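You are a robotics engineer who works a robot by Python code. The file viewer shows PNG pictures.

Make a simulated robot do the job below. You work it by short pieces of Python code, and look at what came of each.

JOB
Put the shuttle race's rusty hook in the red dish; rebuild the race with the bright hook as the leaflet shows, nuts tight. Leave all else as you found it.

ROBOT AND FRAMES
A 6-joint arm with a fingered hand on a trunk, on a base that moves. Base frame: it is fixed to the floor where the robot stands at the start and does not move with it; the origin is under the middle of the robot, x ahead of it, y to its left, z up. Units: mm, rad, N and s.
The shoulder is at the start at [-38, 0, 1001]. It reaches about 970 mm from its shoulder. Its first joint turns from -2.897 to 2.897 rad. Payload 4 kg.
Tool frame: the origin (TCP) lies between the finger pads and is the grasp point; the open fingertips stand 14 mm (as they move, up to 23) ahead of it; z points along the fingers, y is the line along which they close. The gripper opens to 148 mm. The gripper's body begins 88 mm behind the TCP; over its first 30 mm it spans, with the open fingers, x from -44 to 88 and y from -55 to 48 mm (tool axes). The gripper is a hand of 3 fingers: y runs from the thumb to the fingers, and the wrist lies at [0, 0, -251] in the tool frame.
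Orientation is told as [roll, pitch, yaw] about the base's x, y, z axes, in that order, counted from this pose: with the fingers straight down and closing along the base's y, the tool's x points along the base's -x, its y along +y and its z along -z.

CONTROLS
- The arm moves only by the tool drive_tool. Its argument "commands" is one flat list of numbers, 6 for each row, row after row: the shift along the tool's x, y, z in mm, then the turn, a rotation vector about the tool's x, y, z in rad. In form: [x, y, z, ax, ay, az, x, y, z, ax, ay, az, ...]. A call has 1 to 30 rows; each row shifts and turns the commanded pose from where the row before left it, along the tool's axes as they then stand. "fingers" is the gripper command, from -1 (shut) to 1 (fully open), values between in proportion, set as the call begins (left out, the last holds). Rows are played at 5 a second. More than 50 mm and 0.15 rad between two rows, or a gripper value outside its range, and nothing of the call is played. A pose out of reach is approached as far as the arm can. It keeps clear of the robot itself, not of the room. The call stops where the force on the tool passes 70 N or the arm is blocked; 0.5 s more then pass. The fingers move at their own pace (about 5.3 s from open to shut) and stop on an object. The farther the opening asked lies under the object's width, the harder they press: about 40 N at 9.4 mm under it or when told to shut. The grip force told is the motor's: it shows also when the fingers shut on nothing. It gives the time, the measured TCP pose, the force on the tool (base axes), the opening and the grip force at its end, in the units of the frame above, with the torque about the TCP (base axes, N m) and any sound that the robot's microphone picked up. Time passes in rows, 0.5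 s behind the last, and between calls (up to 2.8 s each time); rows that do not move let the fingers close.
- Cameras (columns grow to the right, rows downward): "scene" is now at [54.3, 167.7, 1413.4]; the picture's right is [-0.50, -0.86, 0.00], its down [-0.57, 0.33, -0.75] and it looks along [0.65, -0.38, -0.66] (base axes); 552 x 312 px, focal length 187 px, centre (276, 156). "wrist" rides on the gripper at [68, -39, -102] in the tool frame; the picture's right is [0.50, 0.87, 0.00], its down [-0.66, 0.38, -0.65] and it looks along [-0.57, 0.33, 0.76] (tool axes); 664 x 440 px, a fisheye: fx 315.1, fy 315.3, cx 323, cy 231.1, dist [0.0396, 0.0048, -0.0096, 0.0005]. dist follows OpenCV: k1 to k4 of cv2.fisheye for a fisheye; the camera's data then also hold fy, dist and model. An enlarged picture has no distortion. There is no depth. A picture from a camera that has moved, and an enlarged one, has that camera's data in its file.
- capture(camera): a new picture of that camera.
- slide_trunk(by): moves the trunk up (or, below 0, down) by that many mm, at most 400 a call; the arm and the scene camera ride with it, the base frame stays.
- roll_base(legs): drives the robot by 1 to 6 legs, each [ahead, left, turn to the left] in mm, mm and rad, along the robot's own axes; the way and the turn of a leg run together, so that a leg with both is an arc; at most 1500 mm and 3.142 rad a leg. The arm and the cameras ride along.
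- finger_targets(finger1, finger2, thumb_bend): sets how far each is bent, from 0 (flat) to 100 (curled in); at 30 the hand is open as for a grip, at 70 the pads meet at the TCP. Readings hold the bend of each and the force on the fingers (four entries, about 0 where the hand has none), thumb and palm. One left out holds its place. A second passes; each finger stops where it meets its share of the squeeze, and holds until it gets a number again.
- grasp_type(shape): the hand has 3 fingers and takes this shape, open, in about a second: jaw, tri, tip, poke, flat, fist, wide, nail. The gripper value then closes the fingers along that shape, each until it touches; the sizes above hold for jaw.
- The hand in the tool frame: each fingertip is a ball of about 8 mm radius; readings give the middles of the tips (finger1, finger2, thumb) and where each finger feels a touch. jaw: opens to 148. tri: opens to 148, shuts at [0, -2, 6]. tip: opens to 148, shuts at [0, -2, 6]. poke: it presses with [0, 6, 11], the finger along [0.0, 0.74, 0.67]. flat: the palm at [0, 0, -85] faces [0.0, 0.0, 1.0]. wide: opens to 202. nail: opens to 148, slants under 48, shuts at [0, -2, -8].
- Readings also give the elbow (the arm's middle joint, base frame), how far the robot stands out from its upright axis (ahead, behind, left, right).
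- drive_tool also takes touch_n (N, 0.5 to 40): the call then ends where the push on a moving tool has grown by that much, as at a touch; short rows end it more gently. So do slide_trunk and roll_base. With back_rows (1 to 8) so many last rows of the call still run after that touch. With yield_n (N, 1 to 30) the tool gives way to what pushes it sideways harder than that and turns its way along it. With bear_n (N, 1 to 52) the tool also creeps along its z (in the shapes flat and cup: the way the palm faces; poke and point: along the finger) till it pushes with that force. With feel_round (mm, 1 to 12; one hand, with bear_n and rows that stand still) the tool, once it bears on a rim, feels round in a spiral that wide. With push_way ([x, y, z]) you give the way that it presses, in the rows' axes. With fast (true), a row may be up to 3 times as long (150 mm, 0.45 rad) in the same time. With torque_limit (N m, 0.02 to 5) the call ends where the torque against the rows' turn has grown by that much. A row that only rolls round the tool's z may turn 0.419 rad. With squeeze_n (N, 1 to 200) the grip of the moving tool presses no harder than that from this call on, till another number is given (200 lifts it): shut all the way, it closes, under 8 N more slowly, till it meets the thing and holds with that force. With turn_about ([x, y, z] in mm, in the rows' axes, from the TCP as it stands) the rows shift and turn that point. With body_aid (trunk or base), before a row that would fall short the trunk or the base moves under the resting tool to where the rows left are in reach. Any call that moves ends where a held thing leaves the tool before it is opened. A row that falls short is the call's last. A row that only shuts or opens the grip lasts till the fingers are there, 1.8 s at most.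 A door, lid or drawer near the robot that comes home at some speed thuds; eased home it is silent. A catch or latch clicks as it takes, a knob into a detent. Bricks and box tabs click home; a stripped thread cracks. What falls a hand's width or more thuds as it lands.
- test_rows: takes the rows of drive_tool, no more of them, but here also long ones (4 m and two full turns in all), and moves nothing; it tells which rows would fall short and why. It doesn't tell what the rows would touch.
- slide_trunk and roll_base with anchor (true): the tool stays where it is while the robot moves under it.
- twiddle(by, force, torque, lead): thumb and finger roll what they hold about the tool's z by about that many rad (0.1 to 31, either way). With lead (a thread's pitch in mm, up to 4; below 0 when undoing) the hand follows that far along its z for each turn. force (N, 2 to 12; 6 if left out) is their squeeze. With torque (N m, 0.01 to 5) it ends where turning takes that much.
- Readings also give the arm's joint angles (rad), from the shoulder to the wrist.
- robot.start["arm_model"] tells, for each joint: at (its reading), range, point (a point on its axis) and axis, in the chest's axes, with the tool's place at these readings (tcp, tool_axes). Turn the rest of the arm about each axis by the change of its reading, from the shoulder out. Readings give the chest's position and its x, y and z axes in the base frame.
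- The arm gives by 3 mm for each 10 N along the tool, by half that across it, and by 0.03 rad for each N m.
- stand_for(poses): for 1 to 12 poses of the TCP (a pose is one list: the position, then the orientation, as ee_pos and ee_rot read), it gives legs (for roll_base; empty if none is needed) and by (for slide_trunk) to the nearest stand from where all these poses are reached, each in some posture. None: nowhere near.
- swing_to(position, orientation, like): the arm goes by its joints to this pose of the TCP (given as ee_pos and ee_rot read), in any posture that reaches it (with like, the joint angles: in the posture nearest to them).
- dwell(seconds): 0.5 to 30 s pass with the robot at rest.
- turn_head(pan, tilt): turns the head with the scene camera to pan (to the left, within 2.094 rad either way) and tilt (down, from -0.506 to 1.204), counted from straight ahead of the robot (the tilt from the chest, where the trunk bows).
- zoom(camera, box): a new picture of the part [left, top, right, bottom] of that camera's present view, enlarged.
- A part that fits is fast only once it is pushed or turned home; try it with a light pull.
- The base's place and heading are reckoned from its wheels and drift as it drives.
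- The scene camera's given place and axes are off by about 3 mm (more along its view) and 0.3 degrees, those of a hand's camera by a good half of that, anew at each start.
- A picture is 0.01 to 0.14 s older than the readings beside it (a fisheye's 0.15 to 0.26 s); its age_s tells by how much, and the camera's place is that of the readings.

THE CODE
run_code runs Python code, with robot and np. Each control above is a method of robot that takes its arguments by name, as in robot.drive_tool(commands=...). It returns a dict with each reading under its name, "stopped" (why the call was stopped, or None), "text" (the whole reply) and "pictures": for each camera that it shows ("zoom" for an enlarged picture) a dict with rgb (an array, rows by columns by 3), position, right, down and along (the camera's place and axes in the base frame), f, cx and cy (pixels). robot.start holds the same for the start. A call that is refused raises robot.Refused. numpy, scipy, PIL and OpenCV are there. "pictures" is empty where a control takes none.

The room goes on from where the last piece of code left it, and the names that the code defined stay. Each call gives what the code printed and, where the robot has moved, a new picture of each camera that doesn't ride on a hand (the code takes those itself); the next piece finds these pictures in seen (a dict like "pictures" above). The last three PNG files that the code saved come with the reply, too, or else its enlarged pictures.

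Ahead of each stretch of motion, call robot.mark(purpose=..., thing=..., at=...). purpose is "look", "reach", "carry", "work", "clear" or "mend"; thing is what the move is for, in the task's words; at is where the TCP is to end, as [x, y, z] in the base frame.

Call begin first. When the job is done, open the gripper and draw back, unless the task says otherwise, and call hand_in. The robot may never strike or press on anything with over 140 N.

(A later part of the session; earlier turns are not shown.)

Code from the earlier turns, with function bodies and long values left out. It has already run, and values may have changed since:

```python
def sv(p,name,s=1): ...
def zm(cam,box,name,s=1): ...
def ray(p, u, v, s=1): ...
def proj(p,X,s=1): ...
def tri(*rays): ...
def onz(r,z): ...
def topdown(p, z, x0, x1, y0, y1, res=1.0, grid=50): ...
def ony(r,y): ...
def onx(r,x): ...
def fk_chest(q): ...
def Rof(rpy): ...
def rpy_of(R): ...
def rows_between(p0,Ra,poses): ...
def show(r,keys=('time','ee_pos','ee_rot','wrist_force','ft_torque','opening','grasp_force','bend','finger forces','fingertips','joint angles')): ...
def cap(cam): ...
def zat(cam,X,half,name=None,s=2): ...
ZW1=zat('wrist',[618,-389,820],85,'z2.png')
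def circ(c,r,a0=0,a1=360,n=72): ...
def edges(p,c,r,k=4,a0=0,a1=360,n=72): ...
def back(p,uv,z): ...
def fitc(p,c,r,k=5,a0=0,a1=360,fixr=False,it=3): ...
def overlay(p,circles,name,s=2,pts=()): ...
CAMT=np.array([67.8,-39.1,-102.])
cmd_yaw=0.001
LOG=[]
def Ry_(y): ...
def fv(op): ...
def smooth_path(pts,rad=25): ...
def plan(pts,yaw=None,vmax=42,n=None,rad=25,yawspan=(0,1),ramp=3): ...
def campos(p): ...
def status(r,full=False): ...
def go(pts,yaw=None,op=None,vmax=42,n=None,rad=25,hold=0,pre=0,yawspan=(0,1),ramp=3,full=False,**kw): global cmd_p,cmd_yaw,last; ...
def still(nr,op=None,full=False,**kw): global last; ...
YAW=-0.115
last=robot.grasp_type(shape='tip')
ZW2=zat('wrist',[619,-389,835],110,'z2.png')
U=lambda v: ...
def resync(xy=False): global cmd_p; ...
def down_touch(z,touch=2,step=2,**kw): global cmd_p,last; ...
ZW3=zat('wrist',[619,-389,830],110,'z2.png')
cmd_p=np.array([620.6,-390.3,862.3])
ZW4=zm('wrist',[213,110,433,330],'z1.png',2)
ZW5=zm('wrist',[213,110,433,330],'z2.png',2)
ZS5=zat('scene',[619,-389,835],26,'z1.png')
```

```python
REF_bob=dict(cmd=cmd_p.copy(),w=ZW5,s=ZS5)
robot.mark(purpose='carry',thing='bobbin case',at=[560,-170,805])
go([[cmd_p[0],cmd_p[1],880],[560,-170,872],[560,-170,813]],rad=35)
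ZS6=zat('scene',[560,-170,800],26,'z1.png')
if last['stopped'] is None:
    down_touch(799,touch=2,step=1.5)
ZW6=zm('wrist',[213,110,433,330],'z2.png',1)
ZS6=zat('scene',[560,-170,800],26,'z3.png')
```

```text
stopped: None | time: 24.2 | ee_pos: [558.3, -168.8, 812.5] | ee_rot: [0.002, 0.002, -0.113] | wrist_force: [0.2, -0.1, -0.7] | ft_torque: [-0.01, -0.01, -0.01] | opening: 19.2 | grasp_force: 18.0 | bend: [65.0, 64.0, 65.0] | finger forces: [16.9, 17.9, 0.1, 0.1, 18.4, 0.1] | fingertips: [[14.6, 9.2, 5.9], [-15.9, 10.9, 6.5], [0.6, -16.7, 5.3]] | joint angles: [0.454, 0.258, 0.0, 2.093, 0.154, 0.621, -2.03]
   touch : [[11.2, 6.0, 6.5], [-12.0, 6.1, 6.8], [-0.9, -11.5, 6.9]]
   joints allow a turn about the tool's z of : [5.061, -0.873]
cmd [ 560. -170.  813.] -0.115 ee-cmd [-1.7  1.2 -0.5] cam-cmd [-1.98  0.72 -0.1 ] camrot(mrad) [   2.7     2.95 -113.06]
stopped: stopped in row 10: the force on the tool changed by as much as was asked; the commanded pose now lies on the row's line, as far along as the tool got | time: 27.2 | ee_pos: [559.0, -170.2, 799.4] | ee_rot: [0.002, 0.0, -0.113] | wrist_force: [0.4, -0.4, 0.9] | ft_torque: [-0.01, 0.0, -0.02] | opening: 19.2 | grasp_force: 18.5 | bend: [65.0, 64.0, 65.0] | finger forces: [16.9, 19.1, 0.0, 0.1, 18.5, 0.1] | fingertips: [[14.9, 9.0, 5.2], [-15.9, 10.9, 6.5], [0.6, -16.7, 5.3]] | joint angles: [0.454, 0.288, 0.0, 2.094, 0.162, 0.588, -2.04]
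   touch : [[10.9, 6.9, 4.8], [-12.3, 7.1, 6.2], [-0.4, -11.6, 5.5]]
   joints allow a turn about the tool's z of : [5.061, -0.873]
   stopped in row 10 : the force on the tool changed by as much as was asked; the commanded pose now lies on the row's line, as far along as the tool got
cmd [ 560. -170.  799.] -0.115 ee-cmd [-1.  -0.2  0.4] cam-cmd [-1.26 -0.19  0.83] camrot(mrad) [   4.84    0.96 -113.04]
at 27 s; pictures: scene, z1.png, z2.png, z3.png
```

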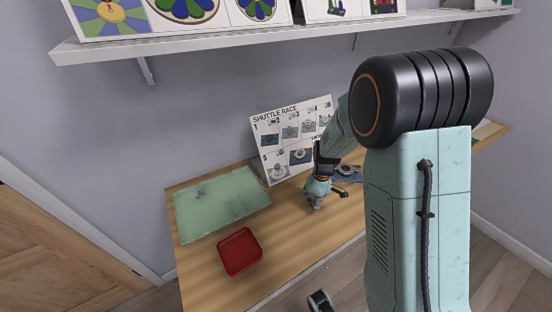

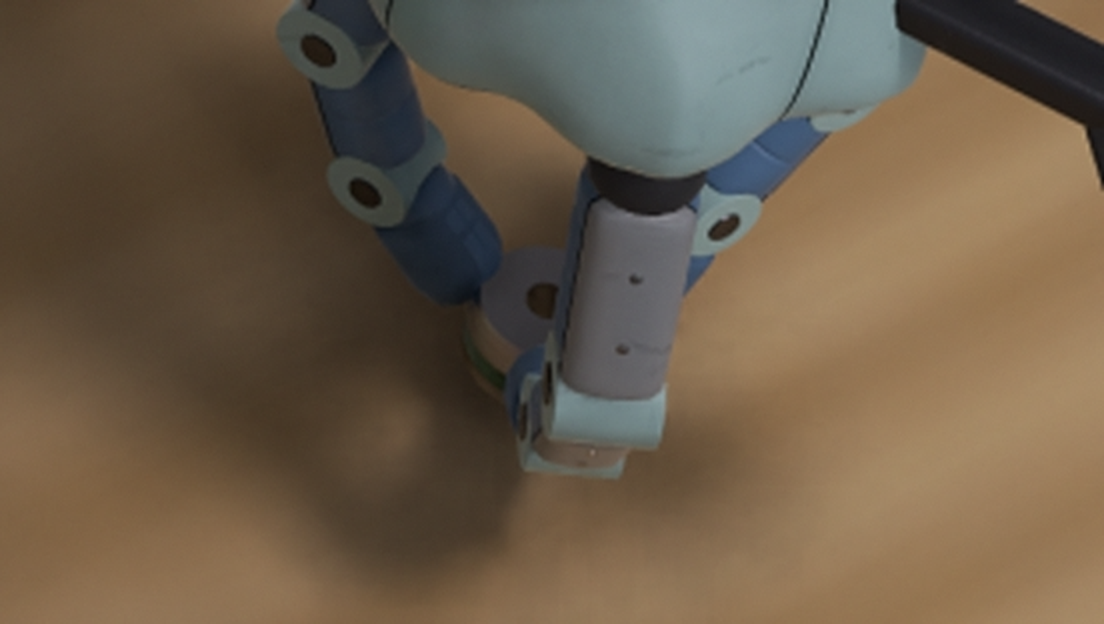

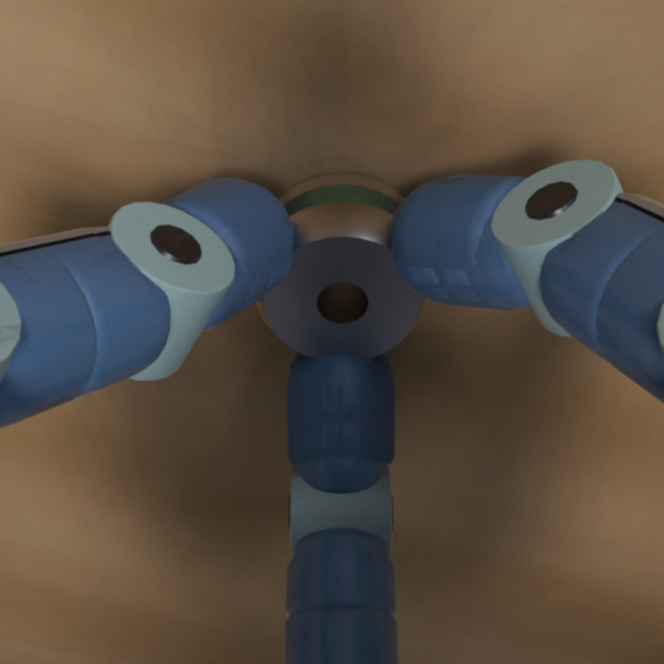

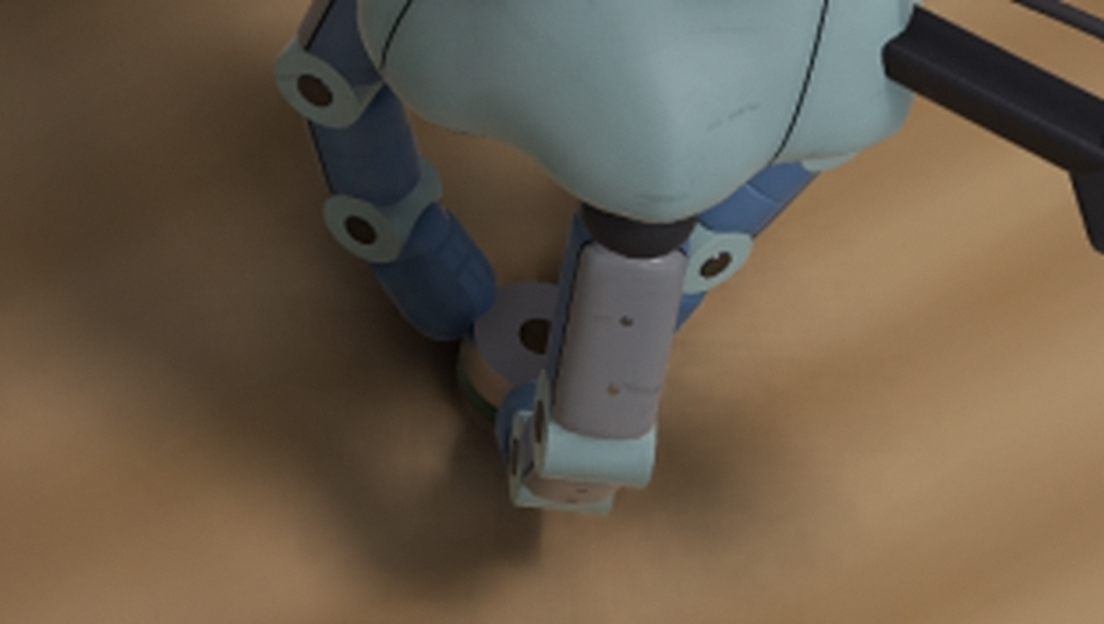

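```python
PARK_bob=cmd_p.copy()
L=np.array([l[5]-np.array([0,0,l[1]]) for l in LOG]); print('cam rot - cmd',L.mean(0)*1000,L.std(0)*1000)
E=np.array([l[3]-np.array([0,0,l[1]]) for l in LOG]); print('ee rot - cmd',E.mean(0)*1000,E.std(0)*1000)
print('cam-ee',np.mean([l[4]-l[2] for l in LOG],0))
Mt0=np.array([[0.5,0.8660,0],[-0.6551,0.3782,-0.6541],[-0.5665,0.3271,0.7564]]).T
u_,_,vt_=np.linalg.svd(Mt0); Mt0=u_@vt_
MT=Ry_(YAW).T@Rof(L.mean(0)+[0,0,YAW])@Mt0
CT=CAMT.copy()
def own(p,pos=None,yaw=None):
    pos=cmd_p if pos is None else np.array(pos,float); R=Ry_(cmd_yaw if yaw is None else yaw)
    q=dict(p); M=R@MT; q['position']=pos+R@CT; q['right'],q['down'],q['along']=M.T
    return q
for nm,p,pos in [('W1',ZW1,[545.4,-322.3,1011.3]),('W2',ZW2,[619.3,-389.3,868]),('W3',ZW3,[620.7,-390.2,835.8]),('W4',ZW4,[620.9,-390.4,835.8]),('W5',ZW5,[620.9,-391.1,859.7])]:
    q=own(p,pos,0.001 if nm=='W1' else YAW)
    out=[fitc(q,[620,-390,821.3],20.4,k=12)]
    for c in ([648.5,-350.5,835.5],[590.7,-430,835.5]):
        try: out.append(fitc(q,c,3.1,k=9))
        except Exception as e: out.append(None)
    print(nm,out, np.linalg.norm(out[1][0]-out[2][0]) if out[2] and out[1] else '')
    if nm in('W2','W3'): overlay(q,[o[:2] for o in out if o],nm+'.png')
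q=own(ZW5,[0,0,0],YAW); print('held bobbin hole',fitc(q,onz(ray(q,685,605,2),-3.3),3.7,k=6))
```

```text
cam rot - cmd [3.71 1.19 1.69] [1.07 0.71 0.84]
ee rot - cmd [2.15 0.31 2.  ] [0.53 0.72 0.  ]
cam-ee [-0.07 -0.05  0.27]
W1 [(array([ 620.19, -387.93,  821.3 ]), 20.75, 0.01, 72), (array([ 647.95, -349.25,  835.5 ]), 0.67, 0.05, 49), (array([ 590.54, -428.74,  835.5 ]), 3.34, 0.06, 71)] 98.06220999250336
W2 [(array([ 619.62, -389.32,  821.3 ]), 20.49, 0.04, 72), (array([ 648.4 , -349.38,  835.5 ]), 3.18, 0.02, 72), (array([ 590.3 , -429.48,  835.5 ]), 3.25, 0.02, 67)] 98.95896356564863
W3 [(array([ 619.92, -389.38,  821.3 ]), 20.64, 0.03, 69), (array([ 648.87, -349.24,  835.5 ]), 3.2, 0.02, 72), (array([ 590.31, -429.81,  835.5 ]), 3.29, 0.02, 69)] 99.60477789554935
W4 [(array([ 620.43, -390.02,  821.3 ]), 20.64, 0.04, 50), (array([ 649.46, -349.86,  835.5 ]), 3.2, 0.02, 72), (array([ 590.88, -430.48,  835.5 ]), 3.28, 0.01, 41)] 99.65591345466247
W5 [(array([ 621.44, -389.47,  821.3 ]), 20.98, 0.03, 43), (array([ 650.81, -348.79,  835.5 ]), 3.25, 0.02, 72), None] 
held bobbin hole (array([-0.75,  2.  , -3.3 ]), 3.79, 0.0, 72)
at 27 s; pictures: W2.png, W3.png
```

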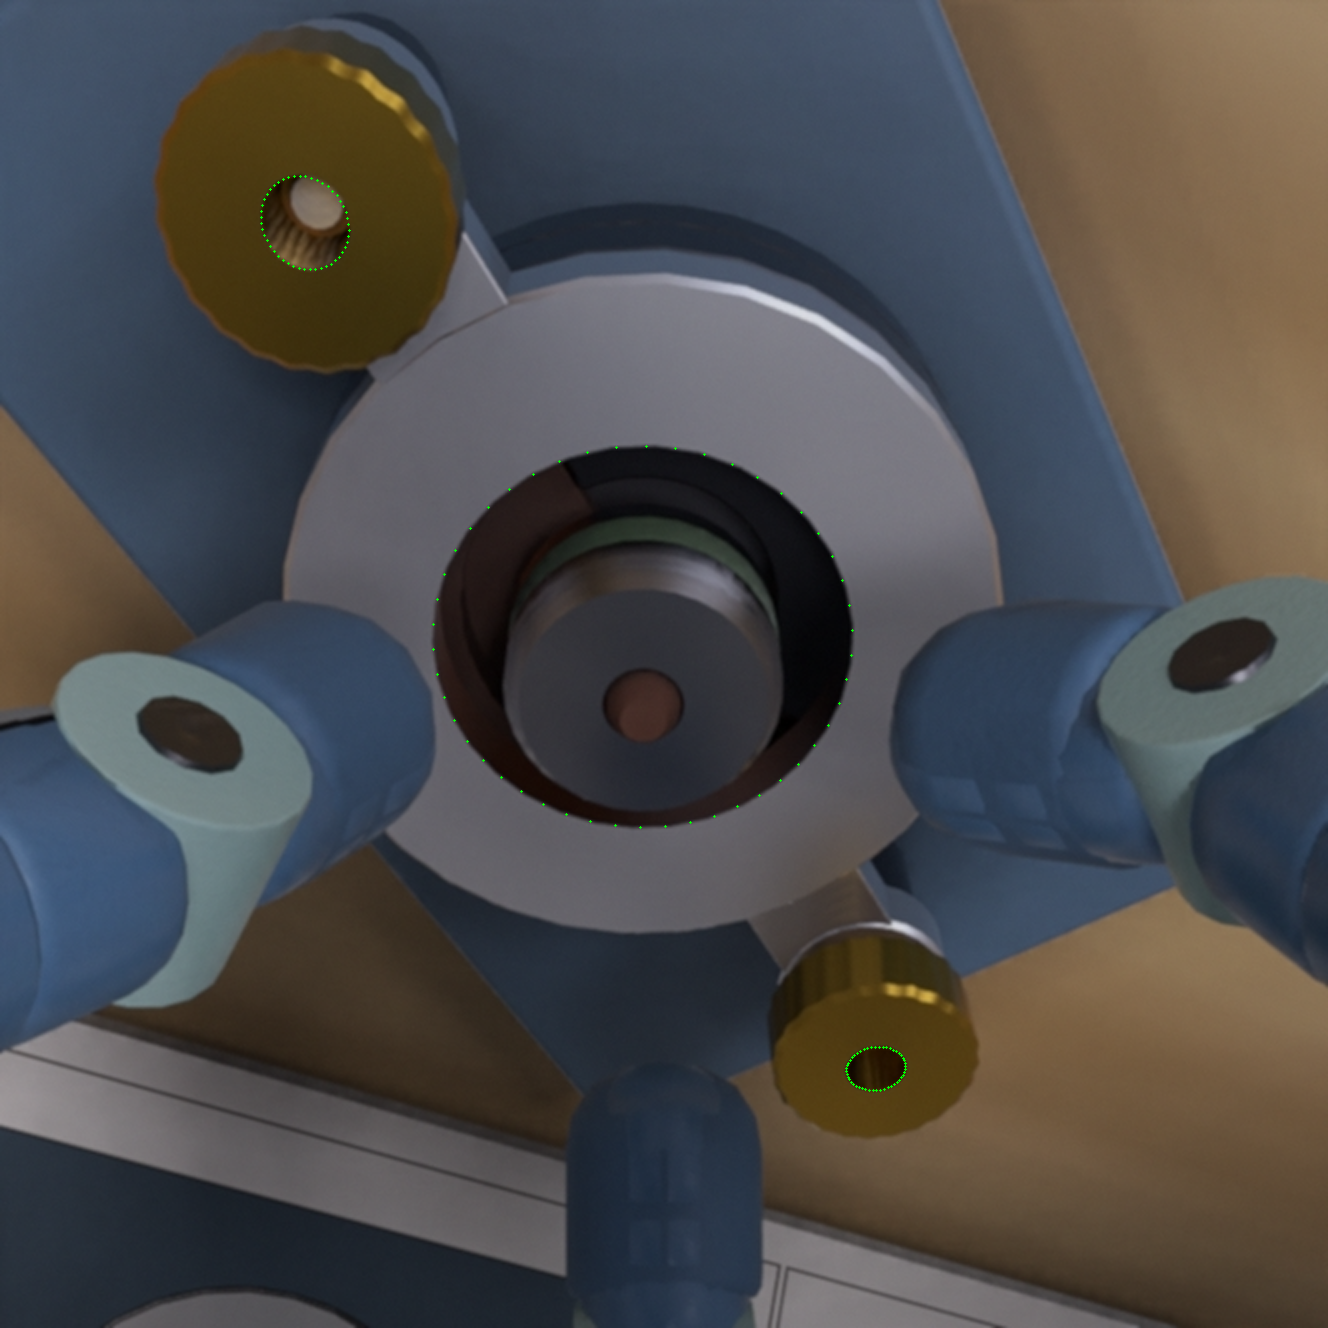

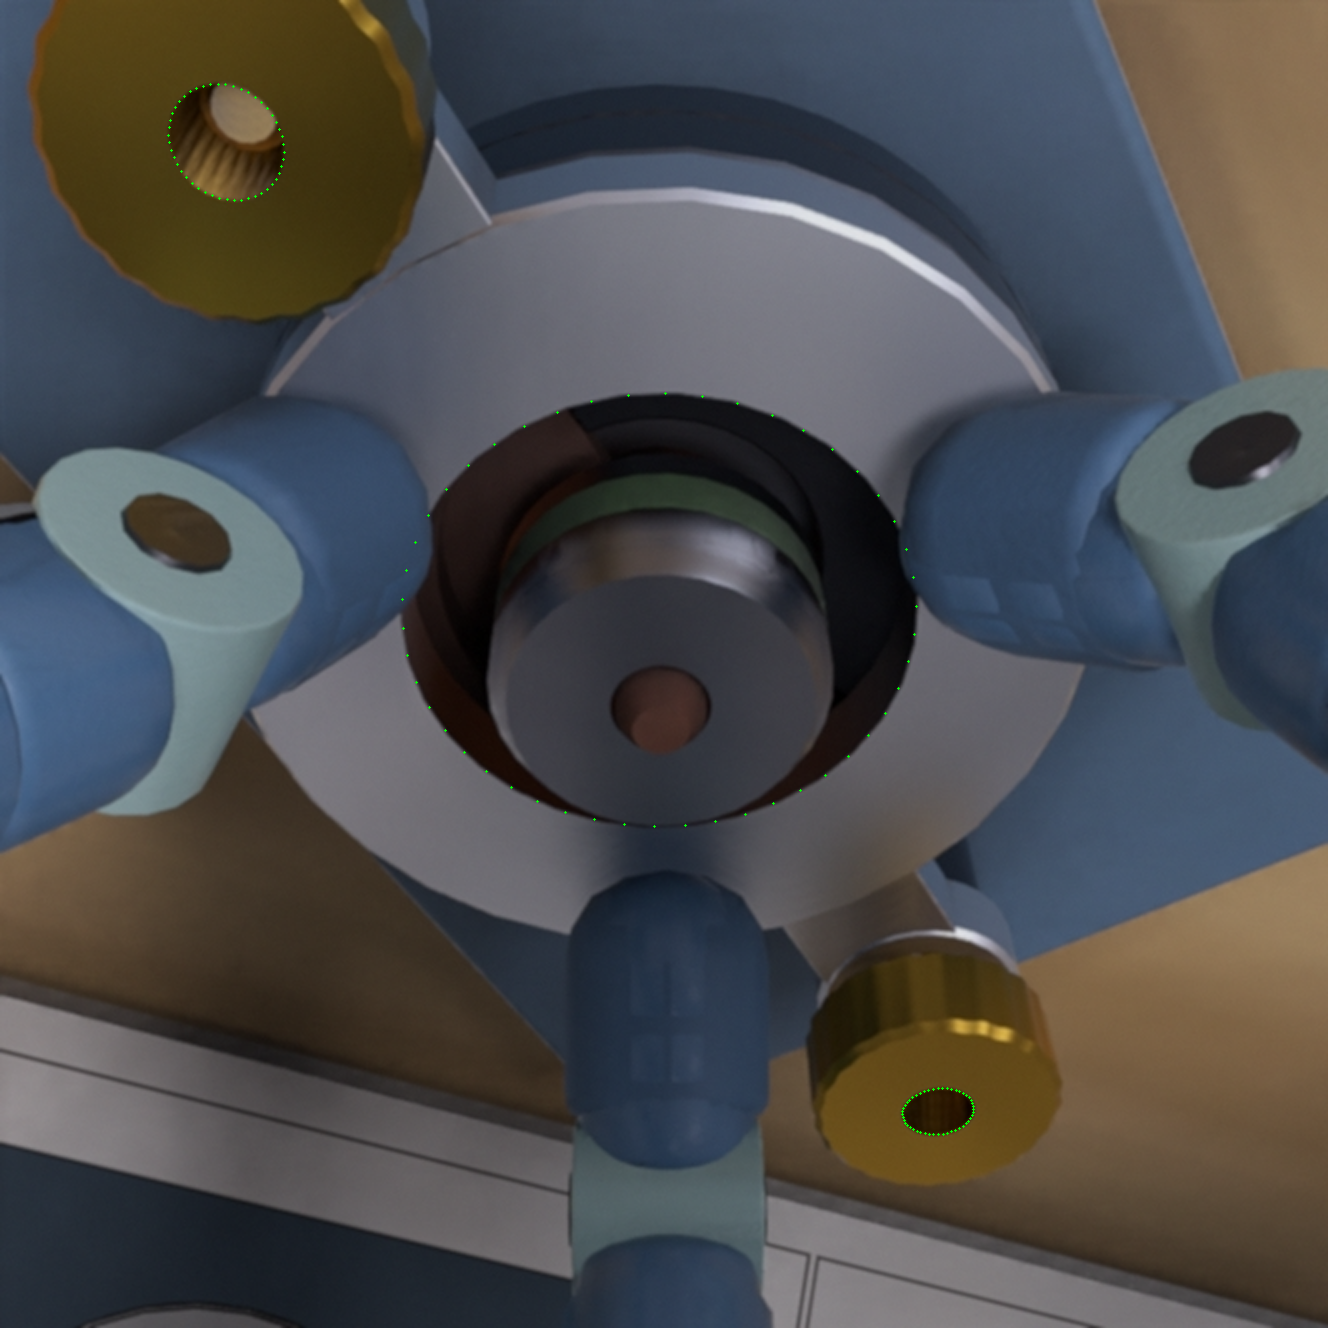

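```python
CT=CAMT+Ry_(YAW).T@np.array([1.0,-1.2,0.6])
NL=np.array([650.9,-350.4]); NR=np.array([591.7,-431.8])
robot.mark(purpose='clear',thing='bobbin case',at=[560,-170,830])
still(3,op=38)
ZW_parkbob=own(zm('wrist',[213,110,433,330],'z3.png',1))
robot.mark(purpose='reach',thing='left nut',at=[NL[0],NL[1],836.8])
go([[560,-170,872],[NL[0],NL[1],876],[NL[0],NL[1],853]],rad=35)
```

```text
stopped: None | time: 28.6 | ee_pos: [559.0, -170.3, 799.2] | ee_rot: [0.002, 0.0, -0.113] | wrist_force: [0.5, 0.4, 0.3] | ft_torque: [-0.01, 0.03, -0.02] | opening: 39.6 | grasp_force: 0.0 | bend: [59.0, 60.0, 59.0] | finger forces: [0.0, 0.0, 0.0, 0.0, 0.1, 0.1] | fingertips: [[23.7, 14.3, 5.8], [-24.1, 13.9, 5.8], [-0.9, -28.3, 5.5]] | joint angles: [0.454, 0.288, 0.0, 2.094, 0.162, 0.59, -2.04]
   mean force : [-0.09, -0.02, 0.5]
   joints allow a turn about the tool's z of : [5.061, -0.873]
cmd [ 560.   -170.    799.62] -0.115 ee-cmd [-1.   -0.3  -0.42] cam-cmd [-1.2  -0.17  0.09] camrot(mrad) [   4.94    1.32 -112.96]
stopped: None | time: 31.1 | ee_pos: [650.5, -349.7, 852.7] | ee_rot: [0.002, 0.0, -0.113] | wrist_force: [0.6, 0.1, 0.1] | ft_torque: [0.02, 0.03, 0.01] | opening: 39.6 | grasp_force: 0.1 | bend: [60.0, 60.0, 59.0] | finger forces: [0.0, 0.0, 0.1, 0.0, 0.1, 0.1] | fingertips: [[23.7, 14.3, 5.8], [-24.1, 13.9, 5.8], [-0.9, -28.3, 5.5]] | joint angles: [0.677, 0.585, 0.0, 1.381, 0.147, 1.03, -2.203]
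   joints allow a turn about the tool's z of : [5.061, -0.698]
cmd [ 650.9 -350.4  853. ] -0.115 ee-cmd [-0.4  0.7 -0.3] cam-cmd [-1.07  2.17 -0.44] camrot(mrad) [   4.39    1.55 -111.56]
at 31 s; pictures: scene, z3.png
```

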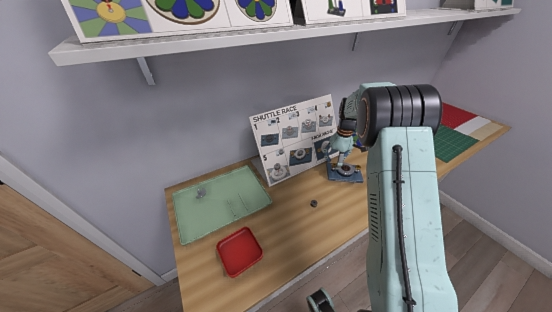

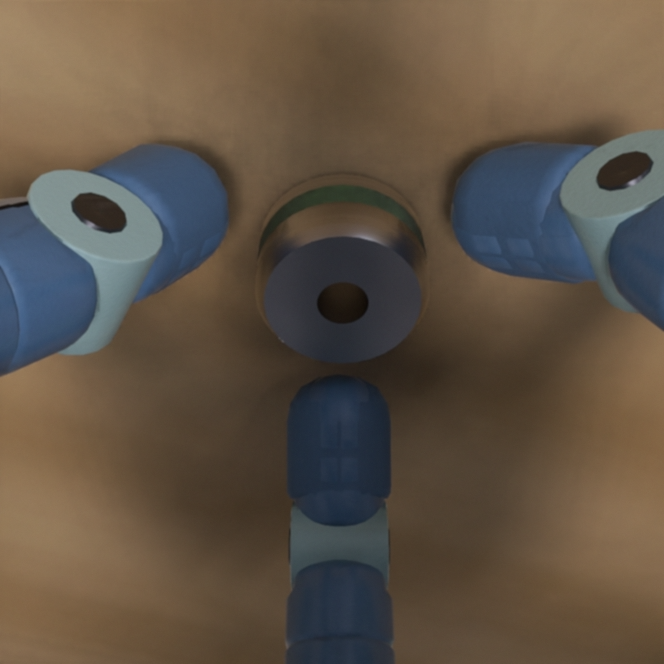

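```python
BOX=[213,110,433,330]
def wz(name='z2.png',box=BOX): return own(zm('wrist',box,name,2))
q=wz()
f=fitc(q,[*NL,835.3],3.25,k=12); f2=fitc(q,f[0],11.2,k=5); print(f,f2)
f3=fitc(q,[621.5,-391,821.3],20.75,k=12); print(f3)
overlay(q,[f[:2],f2[:2],f3[:2]],'z2.png')
print('parked bobbin',fitc(ZW_parkbob,[560.5,-169,796.3],3.8,k=10))
```

```text
(array([ 652.01, -350.19,  835.3 ]), 3.31, 0.04, 68) (array([ 651.42, -350.51,  835.3 ]), 11.22, 0.07, 70)
(array([ 622.48, -390.96,  821.3 ]), 20.85, 0.03, 26)
parked bobbin (array([ 560.7 , -168.98,  796.3 ]), 3.86, 0.0, 72)
at 31 s; pictures: z2.png
```

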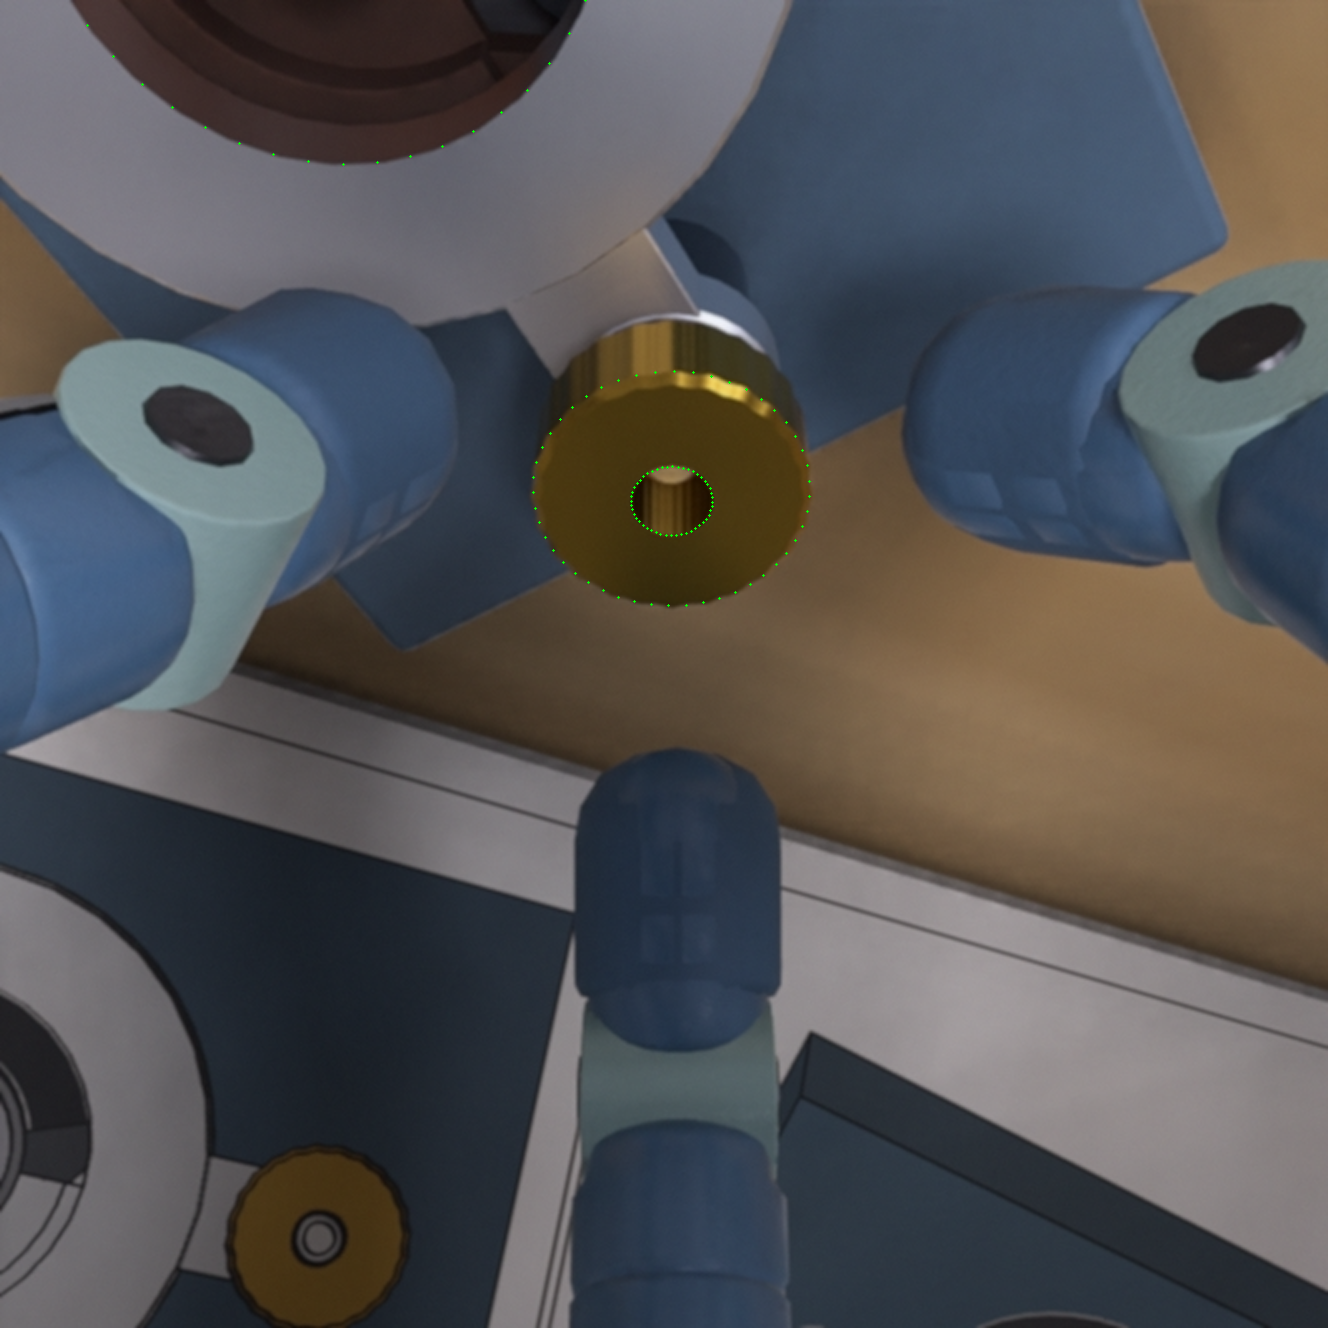

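```python
NL=np.array([651.6,-350.4])
go([[*NL,837.0]],n=4)
for i in range(3): cap('wrist')
qa=wz('z1.png'); Sa=zat('scene',[619,-389,835],26)
print(fitc(qa,[*NL,835.3],3.25,k=12))
robot.mark(purpose='work',thing='left nut',at=[NL[0],NL[1],838])
last=robot.twiddle(by=-6.28,force=10,lead=-1.0)
status(last,True)
qb=wz('z2.png'); Sb=zat('scene',[619,-389,835],26,'z3.png')
```

```text
stopped: None | time: 32.2 | ee_pos: [650.0, -351.0, 838.3] | ee_rot: [0.002, 0.0, -0.113] | wrist_force: [0.1, -0.1, -0.1] | ft_torque: [-0.01, -0.01, 0.04] | opening: 39.6 | grasp_force: 0.0 | bend: [60.0, 60.0, 59.0] | finger forces: [0.0, 0.0, 0.1, 0.1, 0.0, 0.1] | fingertips: [[23.7, 14.3, 5.8], [-24.1, 13.9, 5.8], [-0.9, -28.3, 5.5]] | joint angles: [0.674, 0.607, 0.0, 1.391, 0.15, 0.998, -2.206]
   joints allow a turn about the tool's z of : [5.061, -0.698]
cmd [ 651.6 -350.4  837. ] -0.115 ee-cmd [-1.6 -0.6  1.3] cam-cmd [-1.88  0.1   0.64] camrot(mrad) [   3.96    0.13 -113.11]
(array([ 651.59, -350.34,  835.3 ]), 3.25, 0.03, 69)
time: 58.9
ee_pos: [650.1, -350.8, 837.0]
ee_rot: [0.001, 0.003, -0.109]
wrist_force: [0.2, 0.0, 0.5]
mean force: [-0.11, 0.12, -0.56]
ft_torque: [-0.03, 0.05, 0.0]
opening: 24.3
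grasp_force: 0.0
shape: tip
bend: [64.0, 64.0, 63.0]
finger forces: [0.1, 0.1, 0.0, 0.1, 0.0, 0.0]
fingertips: [[16.4, 8.8, 5.6], [-17.1, 10.1, 5.4], [-0.1, -19.9, 4.4]]
joint angles: [0.672, 0.607, 0.0, 1.388, 0.143, 1.0, -2.203]
elbow: [418.1, -145.7, 1241.2]
trunk travel left (down, up): [-151.0, 166.0]
robot x, y, heading: [214.2, 7.8, 0.005]
stands out: [498.0, 316.0, 362.0, 422.0]
chest position: [145.6, 9.1, 1007.3]
chest axes: [[0.9806, -0.0007, -0.1958], [0.0007, 1.0, 0.0], [0.1958, -0.0001, 0.9806]]
head pan, tilt: [-0.529, 0.724]
fingers rolled: -6.283
strokes: 3
cmd [ 651.6 -350.4  837. ] -0.115 ee-cmd [-1.5 -0.4  0. ] cam-cmd [-1.18  0.74  0.15] camrot(mrad) [  -0.9     3.25 -108.94]
at 59 s; pictures: scene, z1.png, z2.png, z3.png
```

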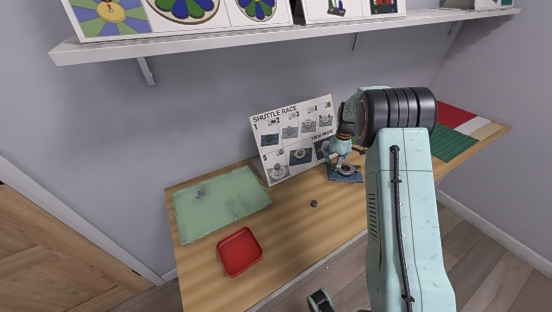

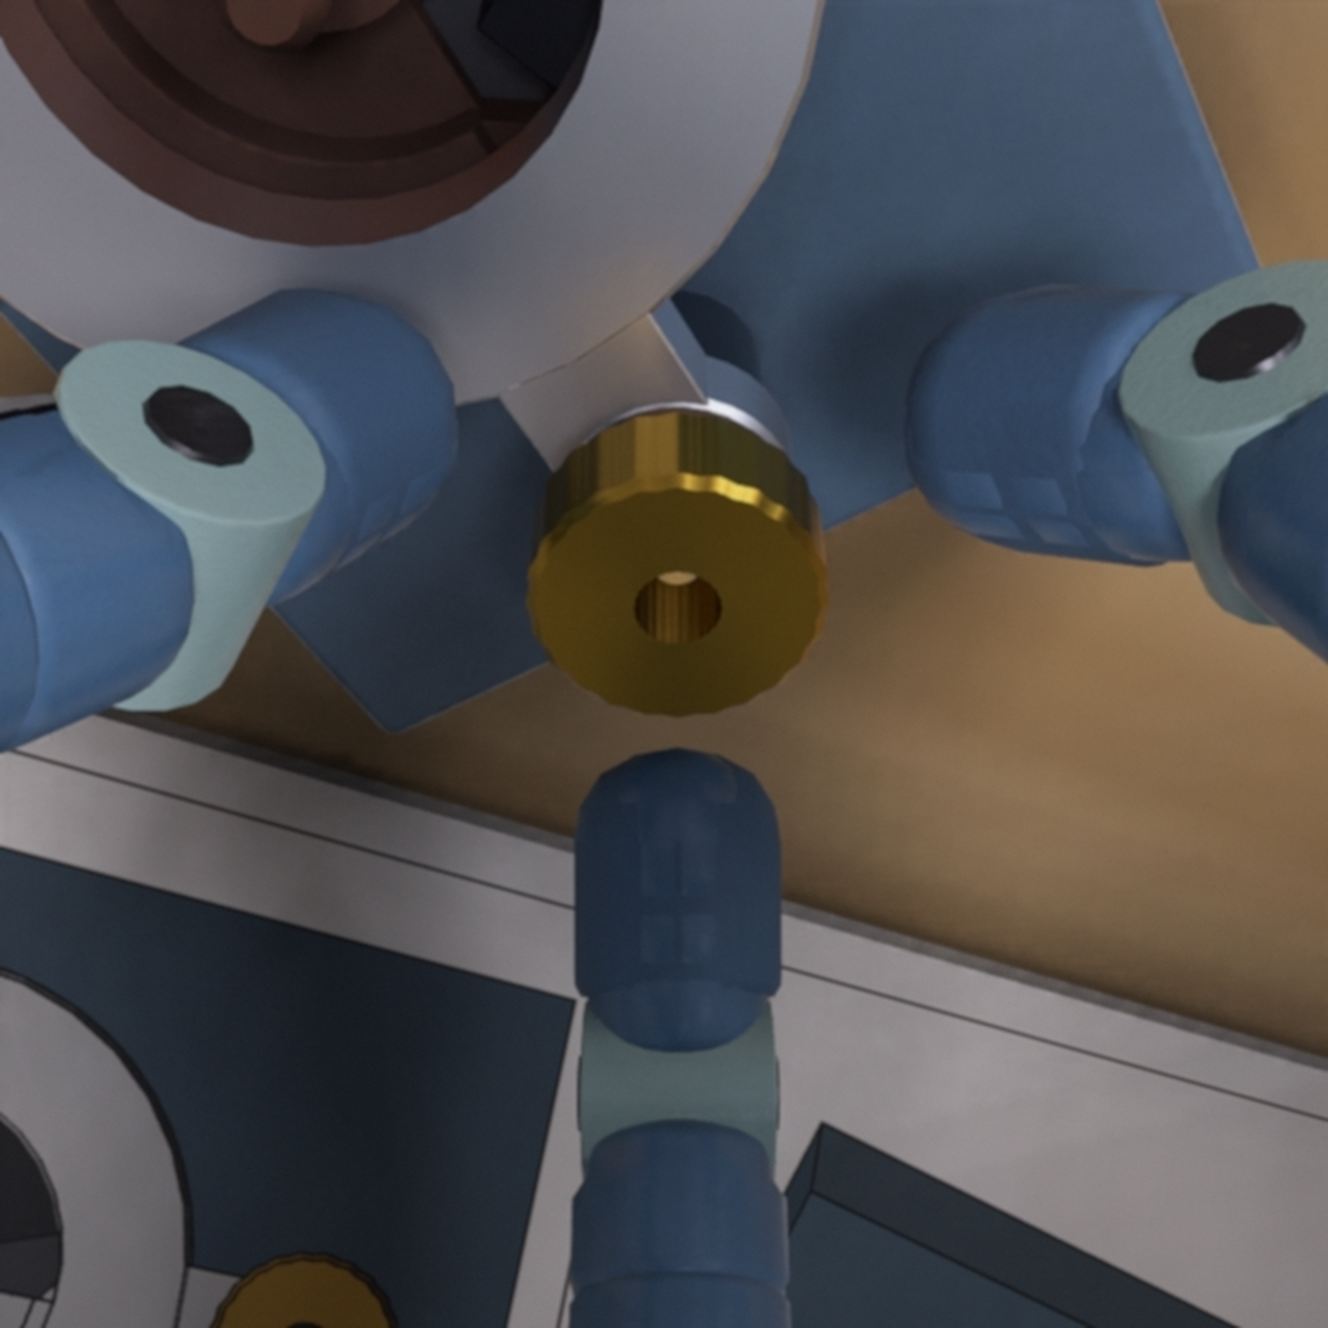

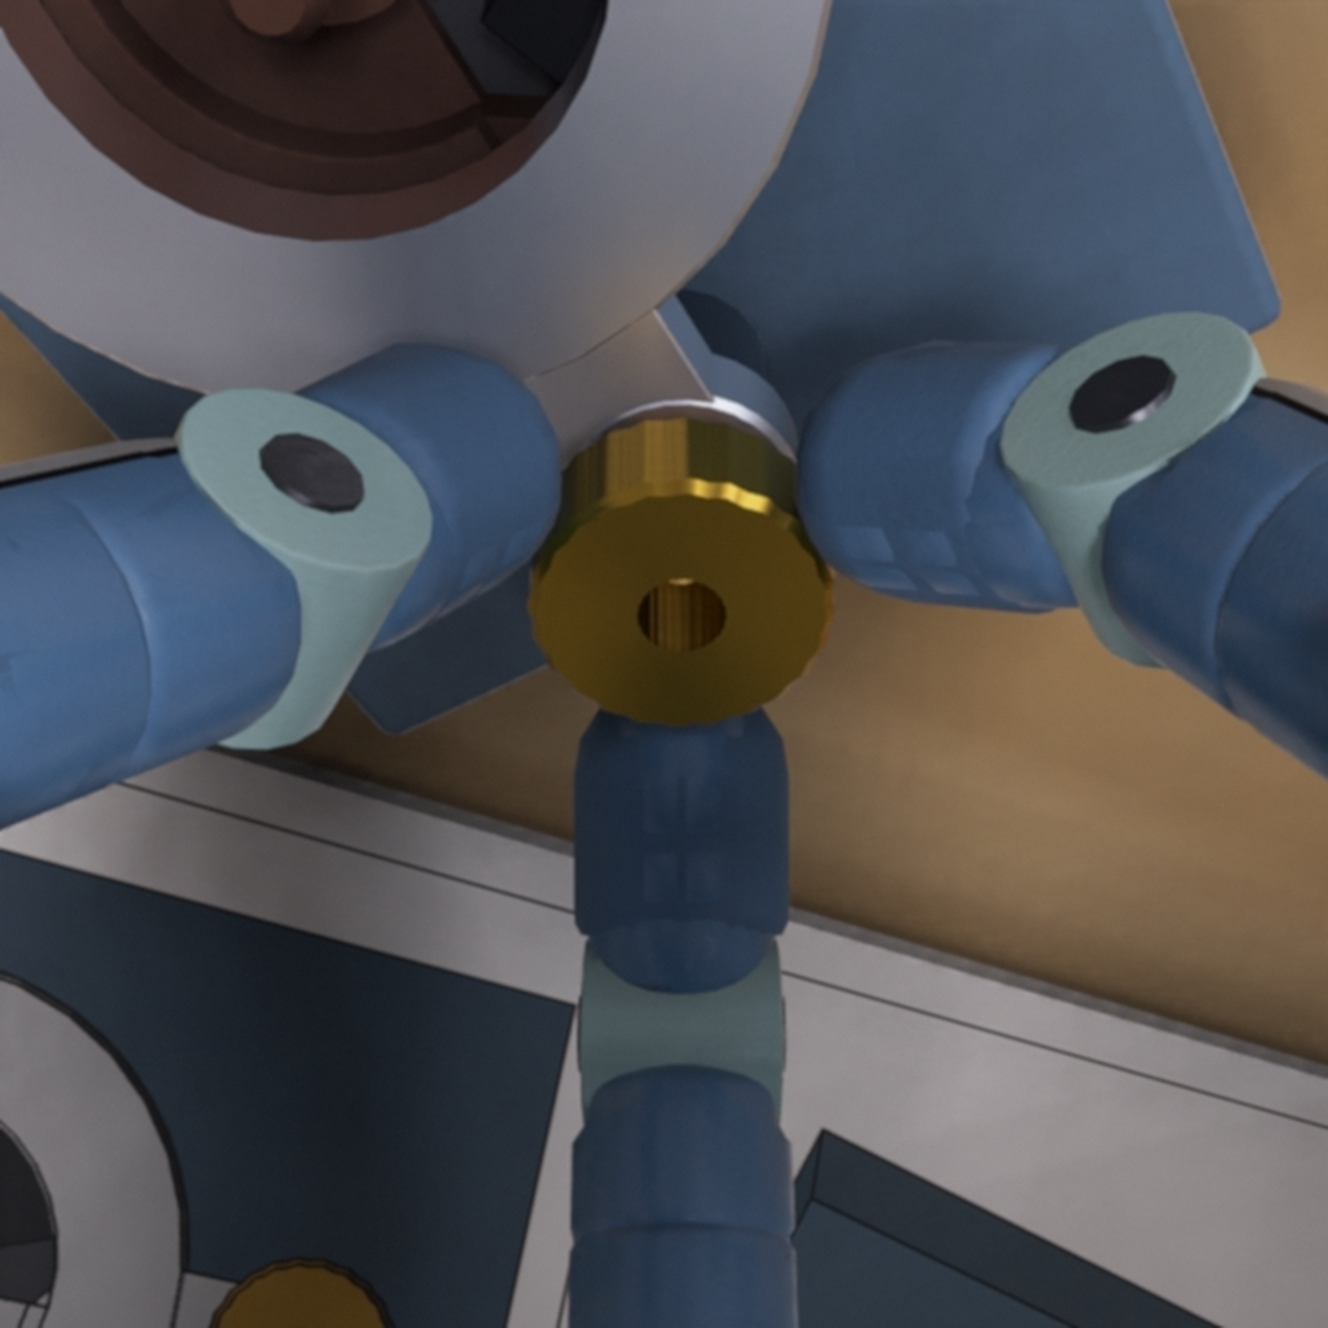

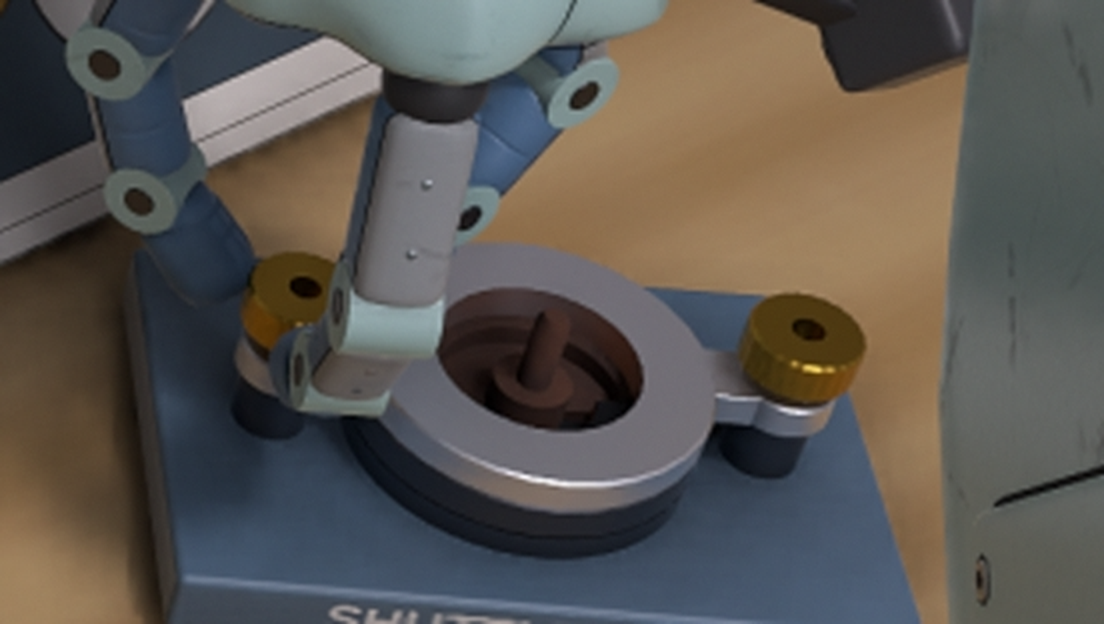

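```python
def zfrom(p,xy,z0,r,k=6):
    f=fitc(p,[*xy,z0],r,k=k); d=f[0]-p['position']
    t=np.dot(np.array(xy)-p['position'][:2],d[:2])/np.dot(d[:2],d[:2])
    return (p['position']+t*d),f[1]
fa=fitc(ZS5,[649.6,-348.7,835.3],3.2,k=4); print(fa); NLs=fa[0][:2]
print(zfrom(Sb,NLs,836.3,3.2,k=3))
fb=fitc(ZS5,[588,-430.5,835.3],3.2,k=4); print(fb); NRs=fb[0][:2]
print(zfrom(Sb,NRs,835.3,3.2,k=3))
qb=wz('z2.png')
for q in (qa,qb):
    a=fitc(q,[621.5,-391,821.3],20.75,k=12,fixr=True); b=fitc(q,[*NL,835.3],3.25,k=12); print(a,b,b[0]-a[0])
```

```text
(array([ 649.64, -348.61,  835.3 ]), 3.3, 0.02, 72)
(array([ 649.58, -348.65,  836.31]), 3.24)
(array([ 588.46, -430.55,  835.3 ]), 3.25, 0.0, 72)
(array([ 588.39, -430.58,  835.31]), 3.27)
(array([ 622.36, -390.57,  821.3 ]), 20.75, 0.04, 30) (array([ 651.59, -350.34,  835.3 ]), 3.25, 0.03, 69) [29.24 40.24 14.  ]
(array([ 621.88, -390.41,  821.3 ]), 20.75, 0.03, 30) (array([ 652.13, -349.77,  835.3 ]), 3.29, 0.03, 68) [30.26 40.63 14.  ]
at 59 s; pictures: z2.png
```

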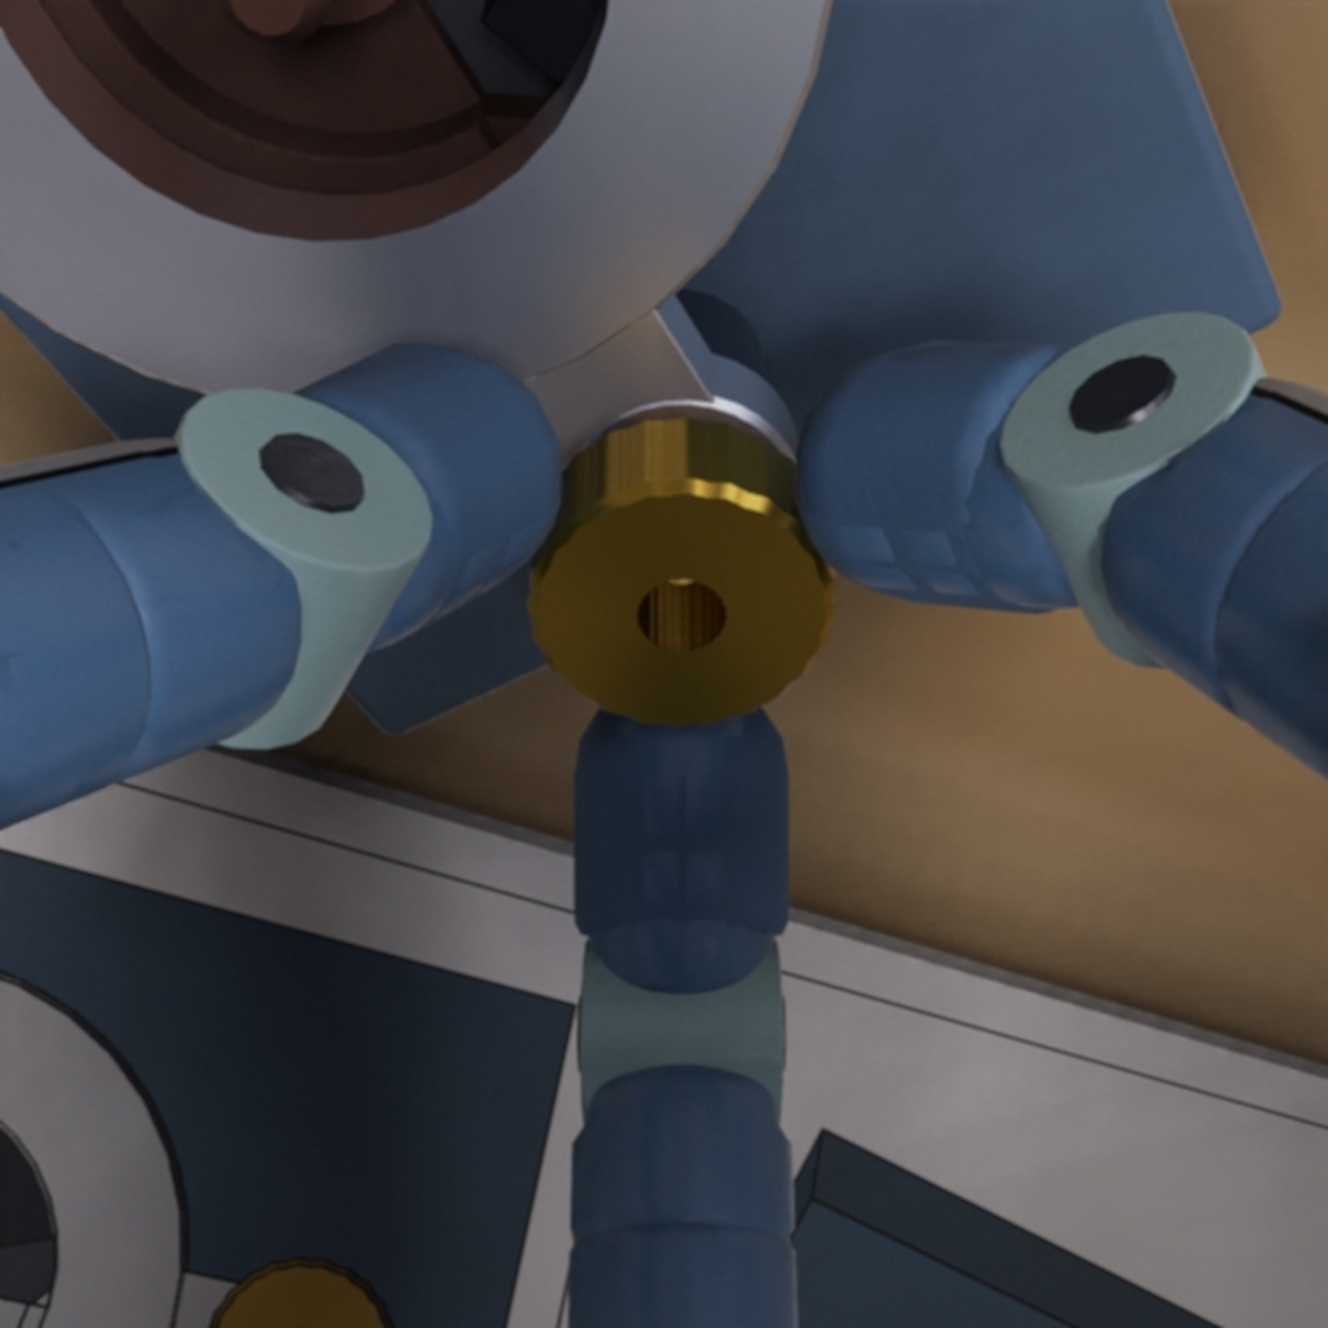

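```python
robot.mark(purpose='work',thing='left nut',at=[NL[0],NL[1],843])
last=robot.twiddle(by=-31,force=10,lead=-1.0)
status(last,True)
qb=wz('z2.png'); Sb=zat('scene',[619,-389,835],26,'z3.png')
```

```text
time: 106.4
ee_pos: [652.3, -350.5, 844.1]
ee_rot: [-0.003, 0.001, 0.245]
wrist_force: [-0.9, 0.2, -0.2]
ft_torque: [0.01, 0.02, -0.01]
opening: 18.2
grasp_force: 6.6
shape: tip
bend: [65.0, 65.0, 65.0]
finger forces: [6.0, 6.9, 0.1, 0.0, 7.1, 0.0]
fingertips: [[13.4, 10.3, 4.8], [-15.7, 8.1, 6.2], [0.0, -15.3, 6.3]]
touch: [[10.4, 6.2, 5.2], [-10.0, 5.3, 6.7], [1.3, -11.2, 6.0]]
joint angles: [0.672, 0.6, 0.0, 1.381, 0.141, 1.009, -2.553]
elbow: [417.3, -144.3, 1244.5]
trunk travel left (down, up): [-151.0, 166.0]
robot x, y, heading: [214.3, 7.8, 0.005]
stands out: [498.0, 316.0, 362.0, 437.0]
chest position: [145.6, 9.1, 1007.3]
chest axes: [[0.9806, -0.0006, -0.1958], [0.0007, 1.0, 0.0], [0.1958, -0.0002, 0.9806]]
head pan, tilt: [-0.529, 0.724]
fingers rolled: -12.915
strokes: 5
stopped: it has come off its thread and is still held
cmd [ 651.6 -350.4  837. ] -0.115 ee-cmd [ 0.7 -0.1  7.1] cam-cmd [-0.33 -0.4   5.67] camrot(mrad) [ -2.74   1.75 243.63]
at 106 s; pictures: scene, z2.png, z3.png
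```

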